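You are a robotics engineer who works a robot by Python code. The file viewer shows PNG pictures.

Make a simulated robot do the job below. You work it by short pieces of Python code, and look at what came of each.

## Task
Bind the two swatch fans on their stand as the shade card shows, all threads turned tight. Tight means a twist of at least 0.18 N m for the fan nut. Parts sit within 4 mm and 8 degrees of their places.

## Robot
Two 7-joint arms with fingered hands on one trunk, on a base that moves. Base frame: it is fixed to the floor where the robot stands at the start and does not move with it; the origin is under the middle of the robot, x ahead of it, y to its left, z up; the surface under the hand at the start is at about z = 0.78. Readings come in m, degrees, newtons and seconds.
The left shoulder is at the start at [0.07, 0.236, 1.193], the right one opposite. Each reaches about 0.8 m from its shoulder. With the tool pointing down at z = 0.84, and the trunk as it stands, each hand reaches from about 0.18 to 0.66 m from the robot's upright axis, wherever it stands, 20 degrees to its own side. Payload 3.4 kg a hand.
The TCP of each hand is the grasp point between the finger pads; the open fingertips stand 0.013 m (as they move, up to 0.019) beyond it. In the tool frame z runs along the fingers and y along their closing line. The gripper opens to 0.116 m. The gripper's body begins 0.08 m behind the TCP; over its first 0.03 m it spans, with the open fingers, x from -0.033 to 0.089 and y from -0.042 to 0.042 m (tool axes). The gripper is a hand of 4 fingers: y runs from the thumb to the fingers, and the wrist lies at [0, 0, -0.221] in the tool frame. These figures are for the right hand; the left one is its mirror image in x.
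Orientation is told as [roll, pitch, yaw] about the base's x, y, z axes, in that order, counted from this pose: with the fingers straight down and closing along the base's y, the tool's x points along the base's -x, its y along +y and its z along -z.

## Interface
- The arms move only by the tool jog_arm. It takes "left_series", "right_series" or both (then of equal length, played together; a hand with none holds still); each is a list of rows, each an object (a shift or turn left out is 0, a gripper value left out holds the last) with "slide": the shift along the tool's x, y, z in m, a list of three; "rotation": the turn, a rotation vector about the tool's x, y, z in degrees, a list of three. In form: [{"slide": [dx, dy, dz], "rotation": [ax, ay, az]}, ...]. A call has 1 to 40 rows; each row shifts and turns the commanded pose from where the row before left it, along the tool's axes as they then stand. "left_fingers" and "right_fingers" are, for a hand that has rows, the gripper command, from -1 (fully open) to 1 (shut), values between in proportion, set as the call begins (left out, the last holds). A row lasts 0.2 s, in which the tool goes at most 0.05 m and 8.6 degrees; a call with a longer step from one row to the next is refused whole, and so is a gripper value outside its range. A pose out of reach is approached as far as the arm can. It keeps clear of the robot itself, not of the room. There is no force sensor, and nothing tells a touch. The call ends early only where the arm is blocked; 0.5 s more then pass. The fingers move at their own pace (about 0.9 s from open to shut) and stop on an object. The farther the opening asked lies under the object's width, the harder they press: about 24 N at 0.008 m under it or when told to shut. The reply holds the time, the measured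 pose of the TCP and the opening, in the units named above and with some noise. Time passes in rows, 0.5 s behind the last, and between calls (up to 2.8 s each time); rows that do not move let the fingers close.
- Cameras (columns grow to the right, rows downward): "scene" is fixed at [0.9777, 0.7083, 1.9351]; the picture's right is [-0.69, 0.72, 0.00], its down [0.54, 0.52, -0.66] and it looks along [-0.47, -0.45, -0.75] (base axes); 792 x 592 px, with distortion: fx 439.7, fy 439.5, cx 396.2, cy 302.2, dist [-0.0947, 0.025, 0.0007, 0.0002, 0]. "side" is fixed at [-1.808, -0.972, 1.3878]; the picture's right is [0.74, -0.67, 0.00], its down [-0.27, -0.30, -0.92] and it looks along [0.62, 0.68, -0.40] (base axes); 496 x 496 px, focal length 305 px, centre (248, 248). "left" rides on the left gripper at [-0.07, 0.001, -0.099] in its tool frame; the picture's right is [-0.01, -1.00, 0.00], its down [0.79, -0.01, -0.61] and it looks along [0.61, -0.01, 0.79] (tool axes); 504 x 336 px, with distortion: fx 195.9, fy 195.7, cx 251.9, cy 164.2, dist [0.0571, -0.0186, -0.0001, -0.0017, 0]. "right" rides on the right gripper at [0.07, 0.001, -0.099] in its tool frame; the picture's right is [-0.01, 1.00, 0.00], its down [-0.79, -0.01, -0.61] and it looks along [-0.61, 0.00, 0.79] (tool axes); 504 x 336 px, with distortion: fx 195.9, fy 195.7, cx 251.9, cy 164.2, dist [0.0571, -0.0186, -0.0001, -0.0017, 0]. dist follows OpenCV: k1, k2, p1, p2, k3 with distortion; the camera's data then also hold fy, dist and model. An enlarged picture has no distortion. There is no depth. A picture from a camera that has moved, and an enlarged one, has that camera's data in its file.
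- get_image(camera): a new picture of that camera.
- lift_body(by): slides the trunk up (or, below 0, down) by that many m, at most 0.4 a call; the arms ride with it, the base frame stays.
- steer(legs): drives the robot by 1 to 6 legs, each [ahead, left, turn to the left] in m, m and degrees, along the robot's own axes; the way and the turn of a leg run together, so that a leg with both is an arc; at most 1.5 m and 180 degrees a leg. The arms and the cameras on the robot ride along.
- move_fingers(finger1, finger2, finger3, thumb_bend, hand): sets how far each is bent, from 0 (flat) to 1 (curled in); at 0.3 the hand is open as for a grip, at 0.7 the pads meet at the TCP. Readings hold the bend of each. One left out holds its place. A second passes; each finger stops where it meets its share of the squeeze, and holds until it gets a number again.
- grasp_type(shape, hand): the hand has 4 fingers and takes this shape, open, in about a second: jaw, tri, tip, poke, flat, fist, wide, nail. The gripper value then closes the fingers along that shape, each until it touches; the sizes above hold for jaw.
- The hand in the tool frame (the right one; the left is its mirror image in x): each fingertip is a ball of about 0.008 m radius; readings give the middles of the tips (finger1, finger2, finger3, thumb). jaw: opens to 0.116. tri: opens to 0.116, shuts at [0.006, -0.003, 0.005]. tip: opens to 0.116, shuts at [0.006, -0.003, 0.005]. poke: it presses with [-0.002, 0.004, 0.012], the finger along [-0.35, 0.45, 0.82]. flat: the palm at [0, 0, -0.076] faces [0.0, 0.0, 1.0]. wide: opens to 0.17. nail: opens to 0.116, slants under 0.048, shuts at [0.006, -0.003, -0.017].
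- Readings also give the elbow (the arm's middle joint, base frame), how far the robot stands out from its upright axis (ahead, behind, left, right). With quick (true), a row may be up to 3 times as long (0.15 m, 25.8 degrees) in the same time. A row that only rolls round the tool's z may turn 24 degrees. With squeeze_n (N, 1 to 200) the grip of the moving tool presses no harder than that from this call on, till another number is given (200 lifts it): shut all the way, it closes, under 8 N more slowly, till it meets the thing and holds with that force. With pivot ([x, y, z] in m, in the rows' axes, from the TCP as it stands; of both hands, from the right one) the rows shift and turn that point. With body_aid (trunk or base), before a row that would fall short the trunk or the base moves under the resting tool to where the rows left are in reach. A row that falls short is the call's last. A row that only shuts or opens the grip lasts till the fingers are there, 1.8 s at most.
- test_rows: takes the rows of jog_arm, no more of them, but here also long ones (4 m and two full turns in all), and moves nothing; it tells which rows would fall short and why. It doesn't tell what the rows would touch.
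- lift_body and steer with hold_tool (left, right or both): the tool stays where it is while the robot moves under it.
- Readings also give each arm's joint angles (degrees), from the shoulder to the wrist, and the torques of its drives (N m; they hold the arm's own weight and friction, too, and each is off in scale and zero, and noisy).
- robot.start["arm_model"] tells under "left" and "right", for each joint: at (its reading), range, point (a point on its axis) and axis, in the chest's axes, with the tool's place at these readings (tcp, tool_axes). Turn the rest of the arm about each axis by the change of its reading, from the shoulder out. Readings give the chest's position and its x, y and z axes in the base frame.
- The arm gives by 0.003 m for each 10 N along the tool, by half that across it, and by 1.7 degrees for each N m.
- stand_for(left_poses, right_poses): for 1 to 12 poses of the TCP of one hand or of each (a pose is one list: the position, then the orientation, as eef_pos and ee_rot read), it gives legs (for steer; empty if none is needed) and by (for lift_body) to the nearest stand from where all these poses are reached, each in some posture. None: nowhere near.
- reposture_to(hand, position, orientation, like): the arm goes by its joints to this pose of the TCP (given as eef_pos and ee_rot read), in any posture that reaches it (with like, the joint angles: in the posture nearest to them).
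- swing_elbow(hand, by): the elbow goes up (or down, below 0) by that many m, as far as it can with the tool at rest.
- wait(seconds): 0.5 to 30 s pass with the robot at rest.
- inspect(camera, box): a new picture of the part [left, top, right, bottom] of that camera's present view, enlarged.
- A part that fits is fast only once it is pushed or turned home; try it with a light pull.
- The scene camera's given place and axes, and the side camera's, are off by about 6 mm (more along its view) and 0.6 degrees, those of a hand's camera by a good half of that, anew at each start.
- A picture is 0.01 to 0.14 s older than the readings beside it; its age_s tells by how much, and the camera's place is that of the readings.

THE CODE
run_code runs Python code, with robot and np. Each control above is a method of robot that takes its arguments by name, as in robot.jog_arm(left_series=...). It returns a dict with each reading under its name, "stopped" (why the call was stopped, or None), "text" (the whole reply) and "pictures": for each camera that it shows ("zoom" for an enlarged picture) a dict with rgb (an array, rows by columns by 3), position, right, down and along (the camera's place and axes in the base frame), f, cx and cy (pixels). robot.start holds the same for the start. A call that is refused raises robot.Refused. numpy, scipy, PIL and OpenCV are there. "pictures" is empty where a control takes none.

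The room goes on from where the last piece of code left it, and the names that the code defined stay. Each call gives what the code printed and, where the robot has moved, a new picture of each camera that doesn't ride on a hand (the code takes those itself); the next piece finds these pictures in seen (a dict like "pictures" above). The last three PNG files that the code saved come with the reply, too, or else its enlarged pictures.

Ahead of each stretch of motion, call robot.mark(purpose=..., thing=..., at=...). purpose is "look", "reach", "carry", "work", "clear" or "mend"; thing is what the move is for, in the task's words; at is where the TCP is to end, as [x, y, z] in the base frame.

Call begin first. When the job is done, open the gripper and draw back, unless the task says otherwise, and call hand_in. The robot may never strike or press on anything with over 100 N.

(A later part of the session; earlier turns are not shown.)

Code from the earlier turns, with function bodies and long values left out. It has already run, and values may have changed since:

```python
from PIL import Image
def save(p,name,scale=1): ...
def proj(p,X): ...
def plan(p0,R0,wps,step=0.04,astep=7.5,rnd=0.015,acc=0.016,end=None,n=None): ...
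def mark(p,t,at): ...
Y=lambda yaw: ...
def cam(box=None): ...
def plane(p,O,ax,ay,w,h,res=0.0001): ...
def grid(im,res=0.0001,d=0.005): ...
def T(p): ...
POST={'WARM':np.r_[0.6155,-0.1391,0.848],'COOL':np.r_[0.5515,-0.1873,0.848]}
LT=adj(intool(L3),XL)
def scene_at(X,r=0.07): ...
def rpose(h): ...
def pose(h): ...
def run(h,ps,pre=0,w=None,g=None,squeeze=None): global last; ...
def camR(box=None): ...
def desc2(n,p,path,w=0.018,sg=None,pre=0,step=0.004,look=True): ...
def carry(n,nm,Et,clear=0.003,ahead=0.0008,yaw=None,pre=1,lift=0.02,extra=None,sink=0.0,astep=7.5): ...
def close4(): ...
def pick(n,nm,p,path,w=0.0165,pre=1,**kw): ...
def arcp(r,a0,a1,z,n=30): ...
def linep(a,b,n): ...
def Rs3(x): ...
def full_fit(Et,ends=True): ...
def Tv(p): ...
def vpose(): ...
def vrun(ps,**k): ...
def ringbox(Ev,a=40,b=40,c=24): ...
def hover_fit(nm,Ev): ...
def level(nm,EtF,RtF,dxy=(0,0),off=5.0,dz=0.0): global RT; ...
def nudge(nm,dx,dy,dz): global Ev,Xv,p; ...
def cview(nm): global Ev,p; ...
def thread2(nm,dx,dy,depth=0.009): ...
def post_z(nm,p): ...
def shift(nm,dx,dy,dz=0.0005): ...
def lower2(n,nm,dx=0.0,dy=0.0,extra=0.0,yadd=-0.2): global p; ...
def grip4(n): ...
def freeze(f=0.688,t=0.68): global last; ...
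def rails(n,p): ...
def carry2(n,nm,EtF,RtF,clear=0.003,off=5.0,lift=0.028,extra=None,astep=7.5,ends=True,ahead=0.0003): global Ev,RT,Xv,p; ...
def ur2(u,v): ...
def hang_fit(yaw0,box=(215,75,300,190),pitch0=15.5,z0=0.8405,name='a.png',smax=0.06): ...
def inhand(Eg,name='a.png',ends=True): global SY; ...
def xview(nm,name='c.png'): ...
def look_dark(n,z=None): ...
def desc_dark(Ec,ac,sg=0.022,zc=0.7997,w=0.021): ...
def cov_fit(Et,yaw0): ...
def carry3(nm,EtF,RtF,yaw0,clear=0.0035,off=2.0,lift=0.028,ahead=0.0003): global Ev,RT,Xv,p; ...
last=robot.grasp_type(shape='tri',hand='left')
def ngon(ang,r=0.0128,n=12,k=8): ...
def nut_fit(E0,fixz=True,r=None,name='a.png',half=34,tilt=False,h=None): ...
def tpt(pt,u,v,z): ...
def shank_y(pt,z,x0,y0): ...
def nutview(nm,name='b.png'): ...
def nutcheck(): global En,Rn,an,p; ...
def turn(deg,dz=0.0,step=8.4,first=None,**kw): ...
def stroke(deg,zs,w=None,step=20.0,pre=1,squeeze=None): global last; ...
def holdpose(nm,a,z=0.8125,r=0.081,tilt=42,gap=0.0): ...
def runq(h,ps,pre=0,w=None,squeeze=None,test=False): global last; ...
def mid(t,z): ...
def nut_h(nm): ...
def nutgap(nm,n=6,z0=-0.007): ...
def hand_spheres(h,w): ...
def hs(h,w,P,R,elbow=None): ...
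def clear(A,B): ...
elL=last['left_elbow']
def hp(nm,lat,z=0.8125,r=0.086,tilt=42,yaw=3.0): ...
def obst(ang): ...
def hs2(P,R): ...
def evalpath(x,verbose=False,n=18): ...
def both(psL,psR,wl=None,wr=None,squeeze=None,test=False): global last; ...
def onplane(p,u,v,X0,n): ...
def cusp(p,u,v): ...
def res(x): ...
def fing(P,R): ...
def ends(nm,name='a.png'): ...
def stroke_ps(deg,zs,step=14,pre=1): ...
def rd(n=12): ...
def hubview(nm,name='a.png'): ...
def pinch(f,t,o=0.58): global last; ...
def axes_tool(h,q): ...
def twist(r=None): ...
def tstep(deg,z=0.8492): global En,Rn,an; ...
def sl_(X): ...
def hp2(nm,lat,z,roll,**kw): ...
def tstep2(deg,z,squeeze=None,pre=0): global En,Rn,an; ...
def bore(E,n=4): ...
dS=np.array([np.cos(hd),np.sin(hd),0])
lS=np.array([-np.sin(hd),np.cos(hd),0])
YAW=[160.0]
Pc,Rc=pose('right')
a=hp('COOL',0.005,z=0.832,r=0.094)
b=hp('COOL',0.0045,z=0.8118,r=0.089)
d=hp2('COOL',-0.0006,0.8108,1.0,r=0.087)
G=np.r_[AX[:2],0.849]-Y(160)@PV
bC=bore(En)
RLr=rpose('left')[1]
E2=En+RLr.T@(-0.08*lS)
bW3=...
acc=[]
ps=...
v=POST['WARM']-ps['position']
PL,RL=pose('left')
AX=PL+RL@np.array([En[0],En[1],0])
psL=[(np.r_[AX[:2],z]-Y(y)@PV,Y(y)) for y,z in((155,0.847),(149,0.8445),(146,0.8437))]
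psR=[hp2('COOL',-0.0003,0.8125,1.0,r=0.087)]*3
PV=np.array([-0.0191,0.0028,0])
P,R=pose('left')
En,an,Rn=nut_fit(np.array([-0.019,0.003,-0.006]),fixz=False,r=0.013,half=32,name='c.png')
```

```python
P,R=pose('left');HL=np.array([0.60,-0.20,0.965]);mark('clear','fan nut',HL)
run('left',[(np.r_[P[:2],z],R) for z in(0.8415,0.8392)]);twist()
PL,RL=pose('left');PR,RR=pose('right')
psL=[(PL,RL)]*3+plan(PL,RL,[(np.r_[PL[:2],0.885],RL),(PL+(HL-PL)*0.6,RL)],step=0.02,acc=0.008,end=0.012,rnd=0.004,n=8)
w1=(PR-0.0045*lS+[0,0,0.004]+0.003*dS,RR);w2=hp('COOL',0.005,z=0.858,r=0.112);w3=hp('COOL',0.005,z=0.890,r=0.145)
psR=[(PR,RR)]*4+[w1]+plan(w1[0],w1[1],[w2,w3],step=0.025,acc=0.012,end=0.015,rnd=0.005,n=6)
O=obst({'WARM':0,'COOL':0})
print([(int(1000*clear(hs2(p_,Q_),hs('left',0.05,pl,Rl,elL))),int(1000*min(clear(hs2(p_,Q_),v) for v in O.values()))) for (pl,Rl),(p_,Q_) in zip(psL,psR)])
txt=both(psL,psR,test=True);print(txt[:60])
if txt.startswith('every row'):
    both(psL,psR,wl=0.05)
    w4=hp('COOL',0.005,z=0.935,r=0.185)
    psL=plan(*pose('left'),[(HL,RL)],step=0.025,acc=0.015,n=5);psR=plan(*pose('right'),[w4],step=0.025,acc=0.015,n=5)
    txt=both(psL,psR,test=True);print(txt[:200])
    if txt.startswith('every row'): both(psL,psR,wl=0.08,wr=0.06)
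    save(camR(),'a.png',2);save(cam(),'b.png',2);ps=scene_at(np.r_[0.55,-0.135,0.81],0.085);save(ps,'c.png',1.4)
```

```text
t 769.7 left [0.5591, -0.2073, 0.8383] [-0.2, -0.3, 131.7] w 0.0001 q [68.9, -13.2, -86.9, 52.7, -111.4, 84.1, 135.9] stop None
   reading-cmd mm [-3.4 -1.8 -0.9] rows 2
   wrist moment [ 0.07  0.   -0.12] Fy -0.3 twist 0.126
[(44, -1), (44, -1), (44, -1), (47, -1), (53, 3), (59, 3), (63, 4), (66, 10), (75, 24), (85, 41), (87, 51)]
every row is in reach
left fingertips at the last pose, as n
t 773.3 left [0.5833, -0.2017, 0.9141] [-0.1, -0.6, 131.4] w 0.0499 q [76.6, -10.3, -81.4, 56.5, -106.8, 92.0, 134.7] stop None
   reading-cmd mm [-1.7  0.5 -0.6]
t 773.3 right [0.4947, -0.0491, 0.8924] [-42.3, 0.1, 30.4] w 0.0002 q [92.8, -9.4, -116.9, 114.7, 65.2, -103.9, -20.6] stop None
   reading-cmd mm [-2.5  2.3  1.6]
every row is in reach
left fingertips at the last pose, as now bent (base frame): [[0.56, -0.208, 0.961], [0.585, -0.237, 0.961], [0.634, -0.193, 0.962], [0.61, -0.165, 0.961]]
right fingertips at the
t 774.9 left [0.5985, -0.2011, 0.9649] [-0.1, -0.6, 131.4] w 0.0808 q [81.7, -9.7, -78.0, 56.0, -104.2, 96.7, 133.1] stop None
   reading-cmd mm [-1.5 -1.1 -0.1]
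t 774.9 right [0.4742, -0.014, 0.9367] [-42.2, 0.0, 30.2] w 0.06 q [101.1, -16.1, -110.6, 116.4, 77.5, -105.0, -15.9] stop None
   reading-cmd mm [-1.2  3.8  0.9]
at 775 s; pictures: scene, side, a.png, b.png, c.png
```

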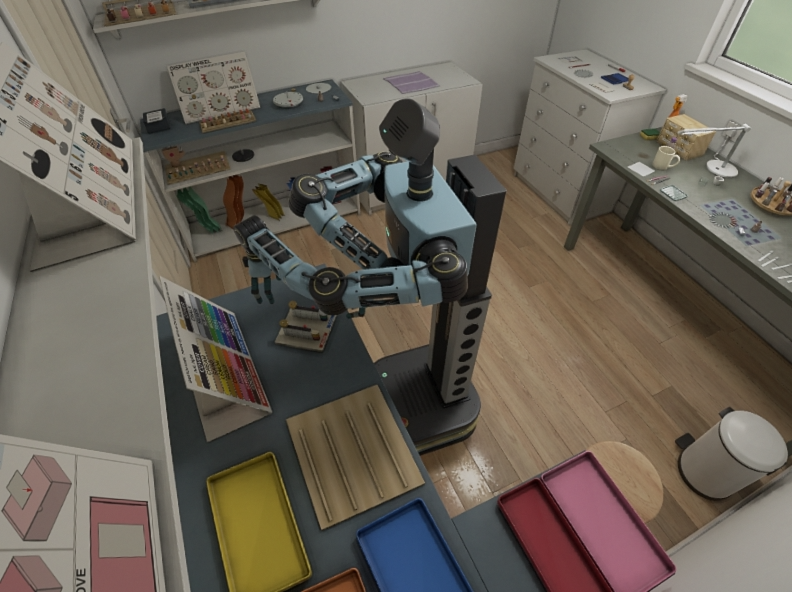

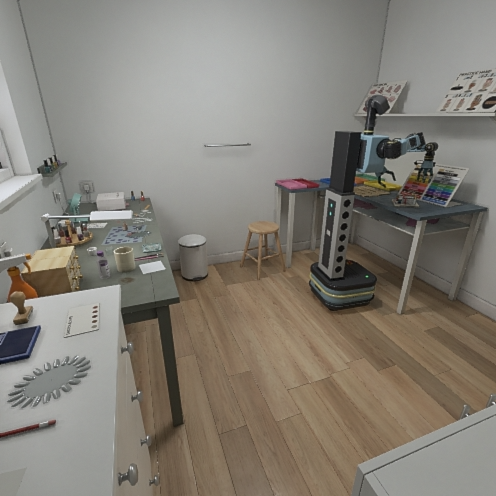

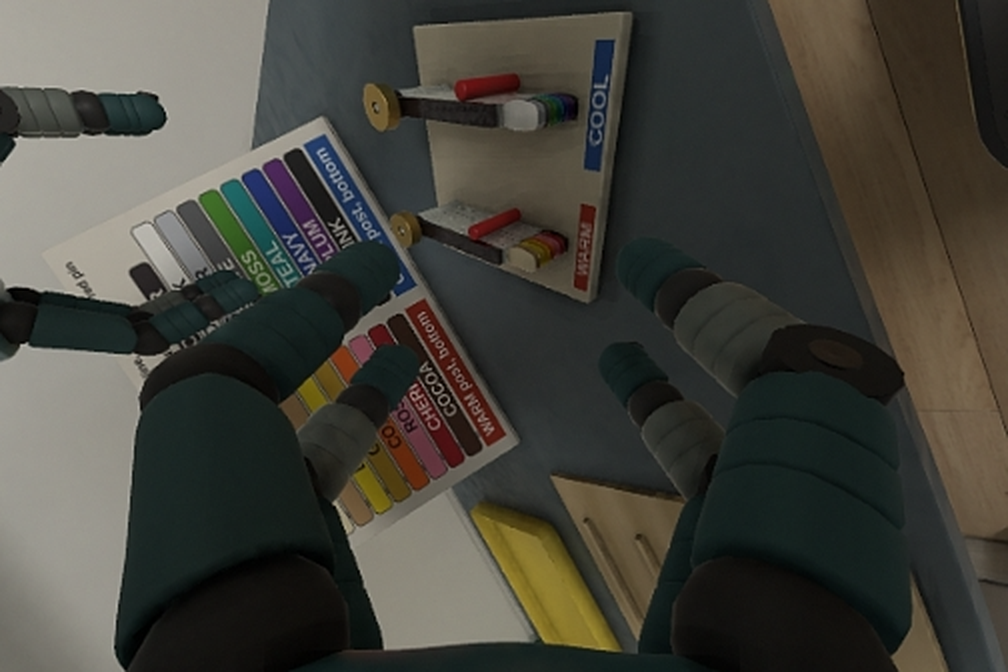

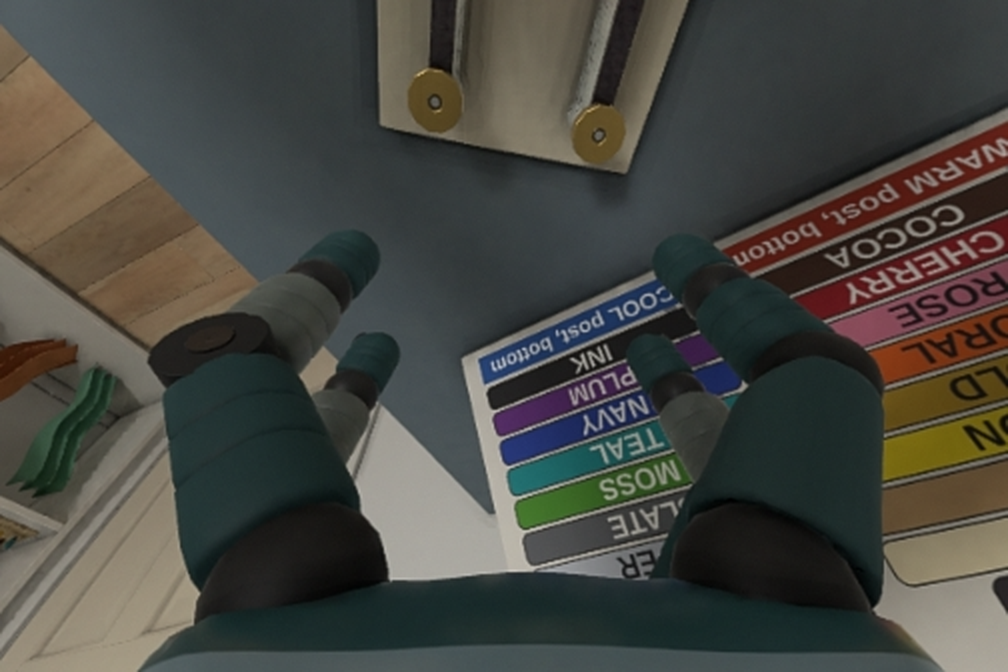

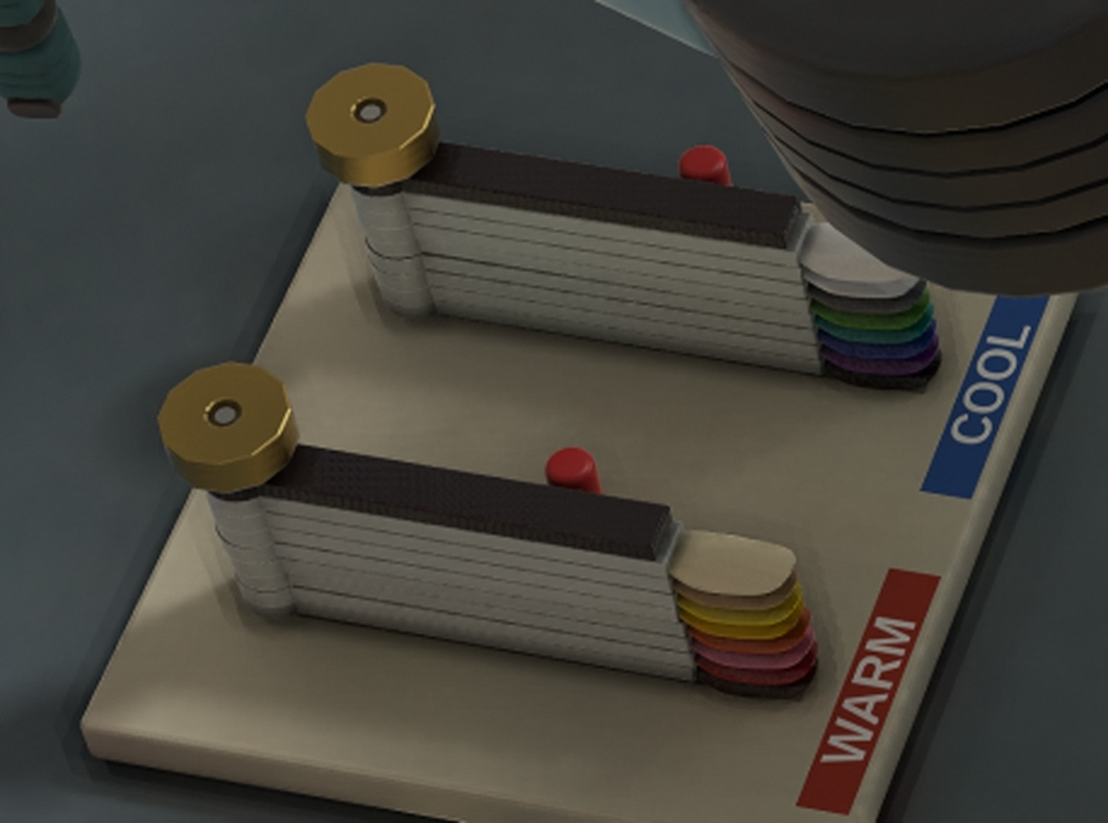

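```python
r = robot.get_image(camera="scene")
from PIL import Image
p = r["pictures"]["scene"]
Image.fromarray(p["rgb"]).save("final_scene.png")
print(r["text"][:1500])
import cv2
def proj_scene(P):
    d = np.array(P)-np.array(p["position"])
    x = d@np.array(p["right"]); y = d@np.array(p["down"]); z = d@np.array(p["along"])
    return p["cx"]+p["f"]*x/z, p["cy"]+p["f"]*y/z
print(proj_scene([0.52,-0.1,0.8]))
```

```text
taken
(np.float64(315.1587054764555), np.float64(324.6512034242706))
at 775 s; pictures: final_scene.png
```

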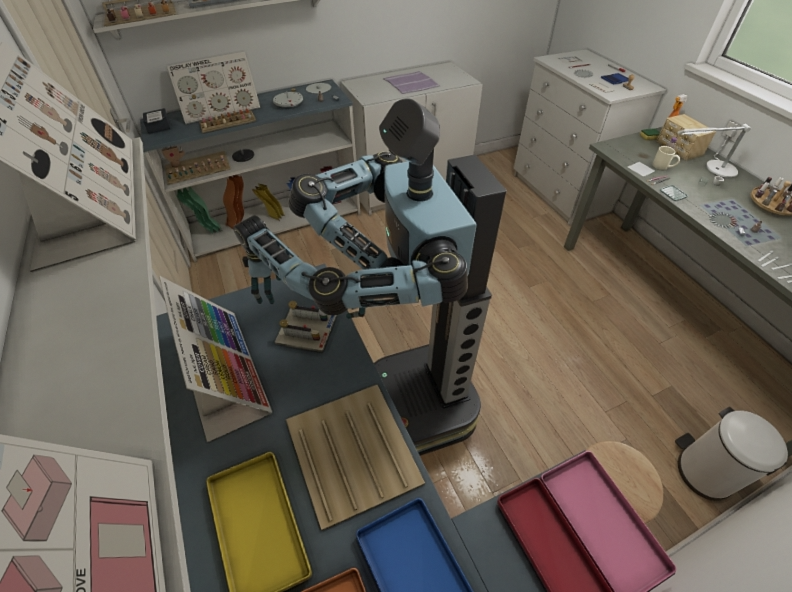

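```python
r = robot.inspect(camera="scene", box=[255,275,365,365])
Image.fromarray(r["pictures"]["zoom"]["rgb"]).save("final_zoom.png")
r2 = robot.get_image(camera="right")
Image.fromarray(r2["pictures"]["right"]["rgb"]).save("final_right.png")
r3 = robot.get_image(camera="left")
Image.fromarray(r3["pictures"]["left"]["rgb"]).save("final_left.png")
```

```text
at 775 s; pictures: final_zoom.png, final_right.png, final_left.png
```

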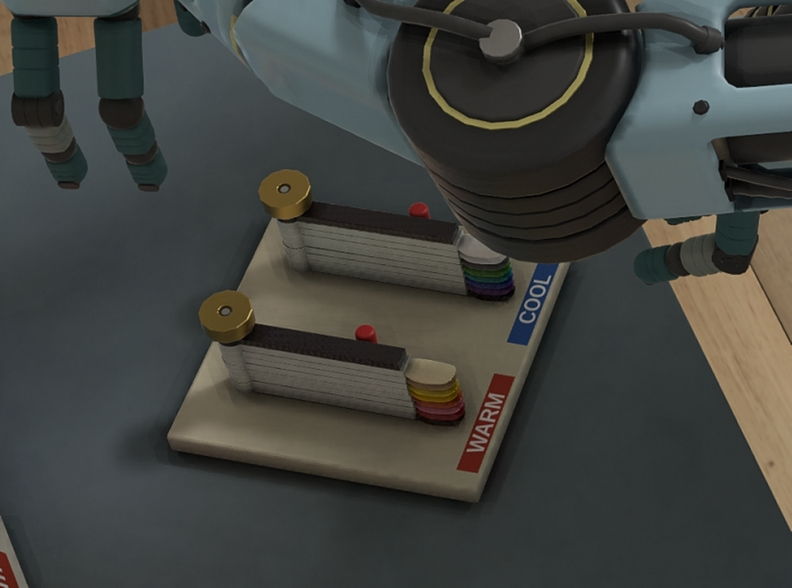

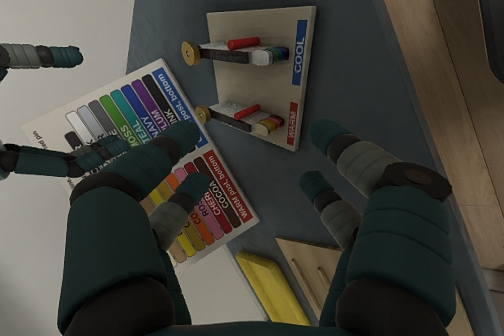

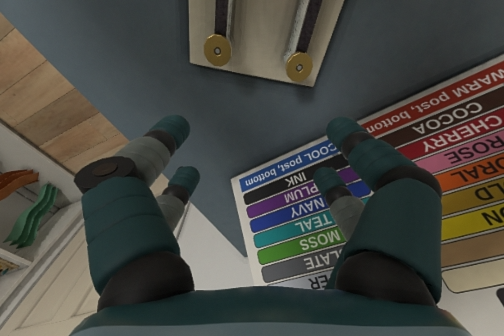

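Request:
hand_in()

```text
Handed in.
```

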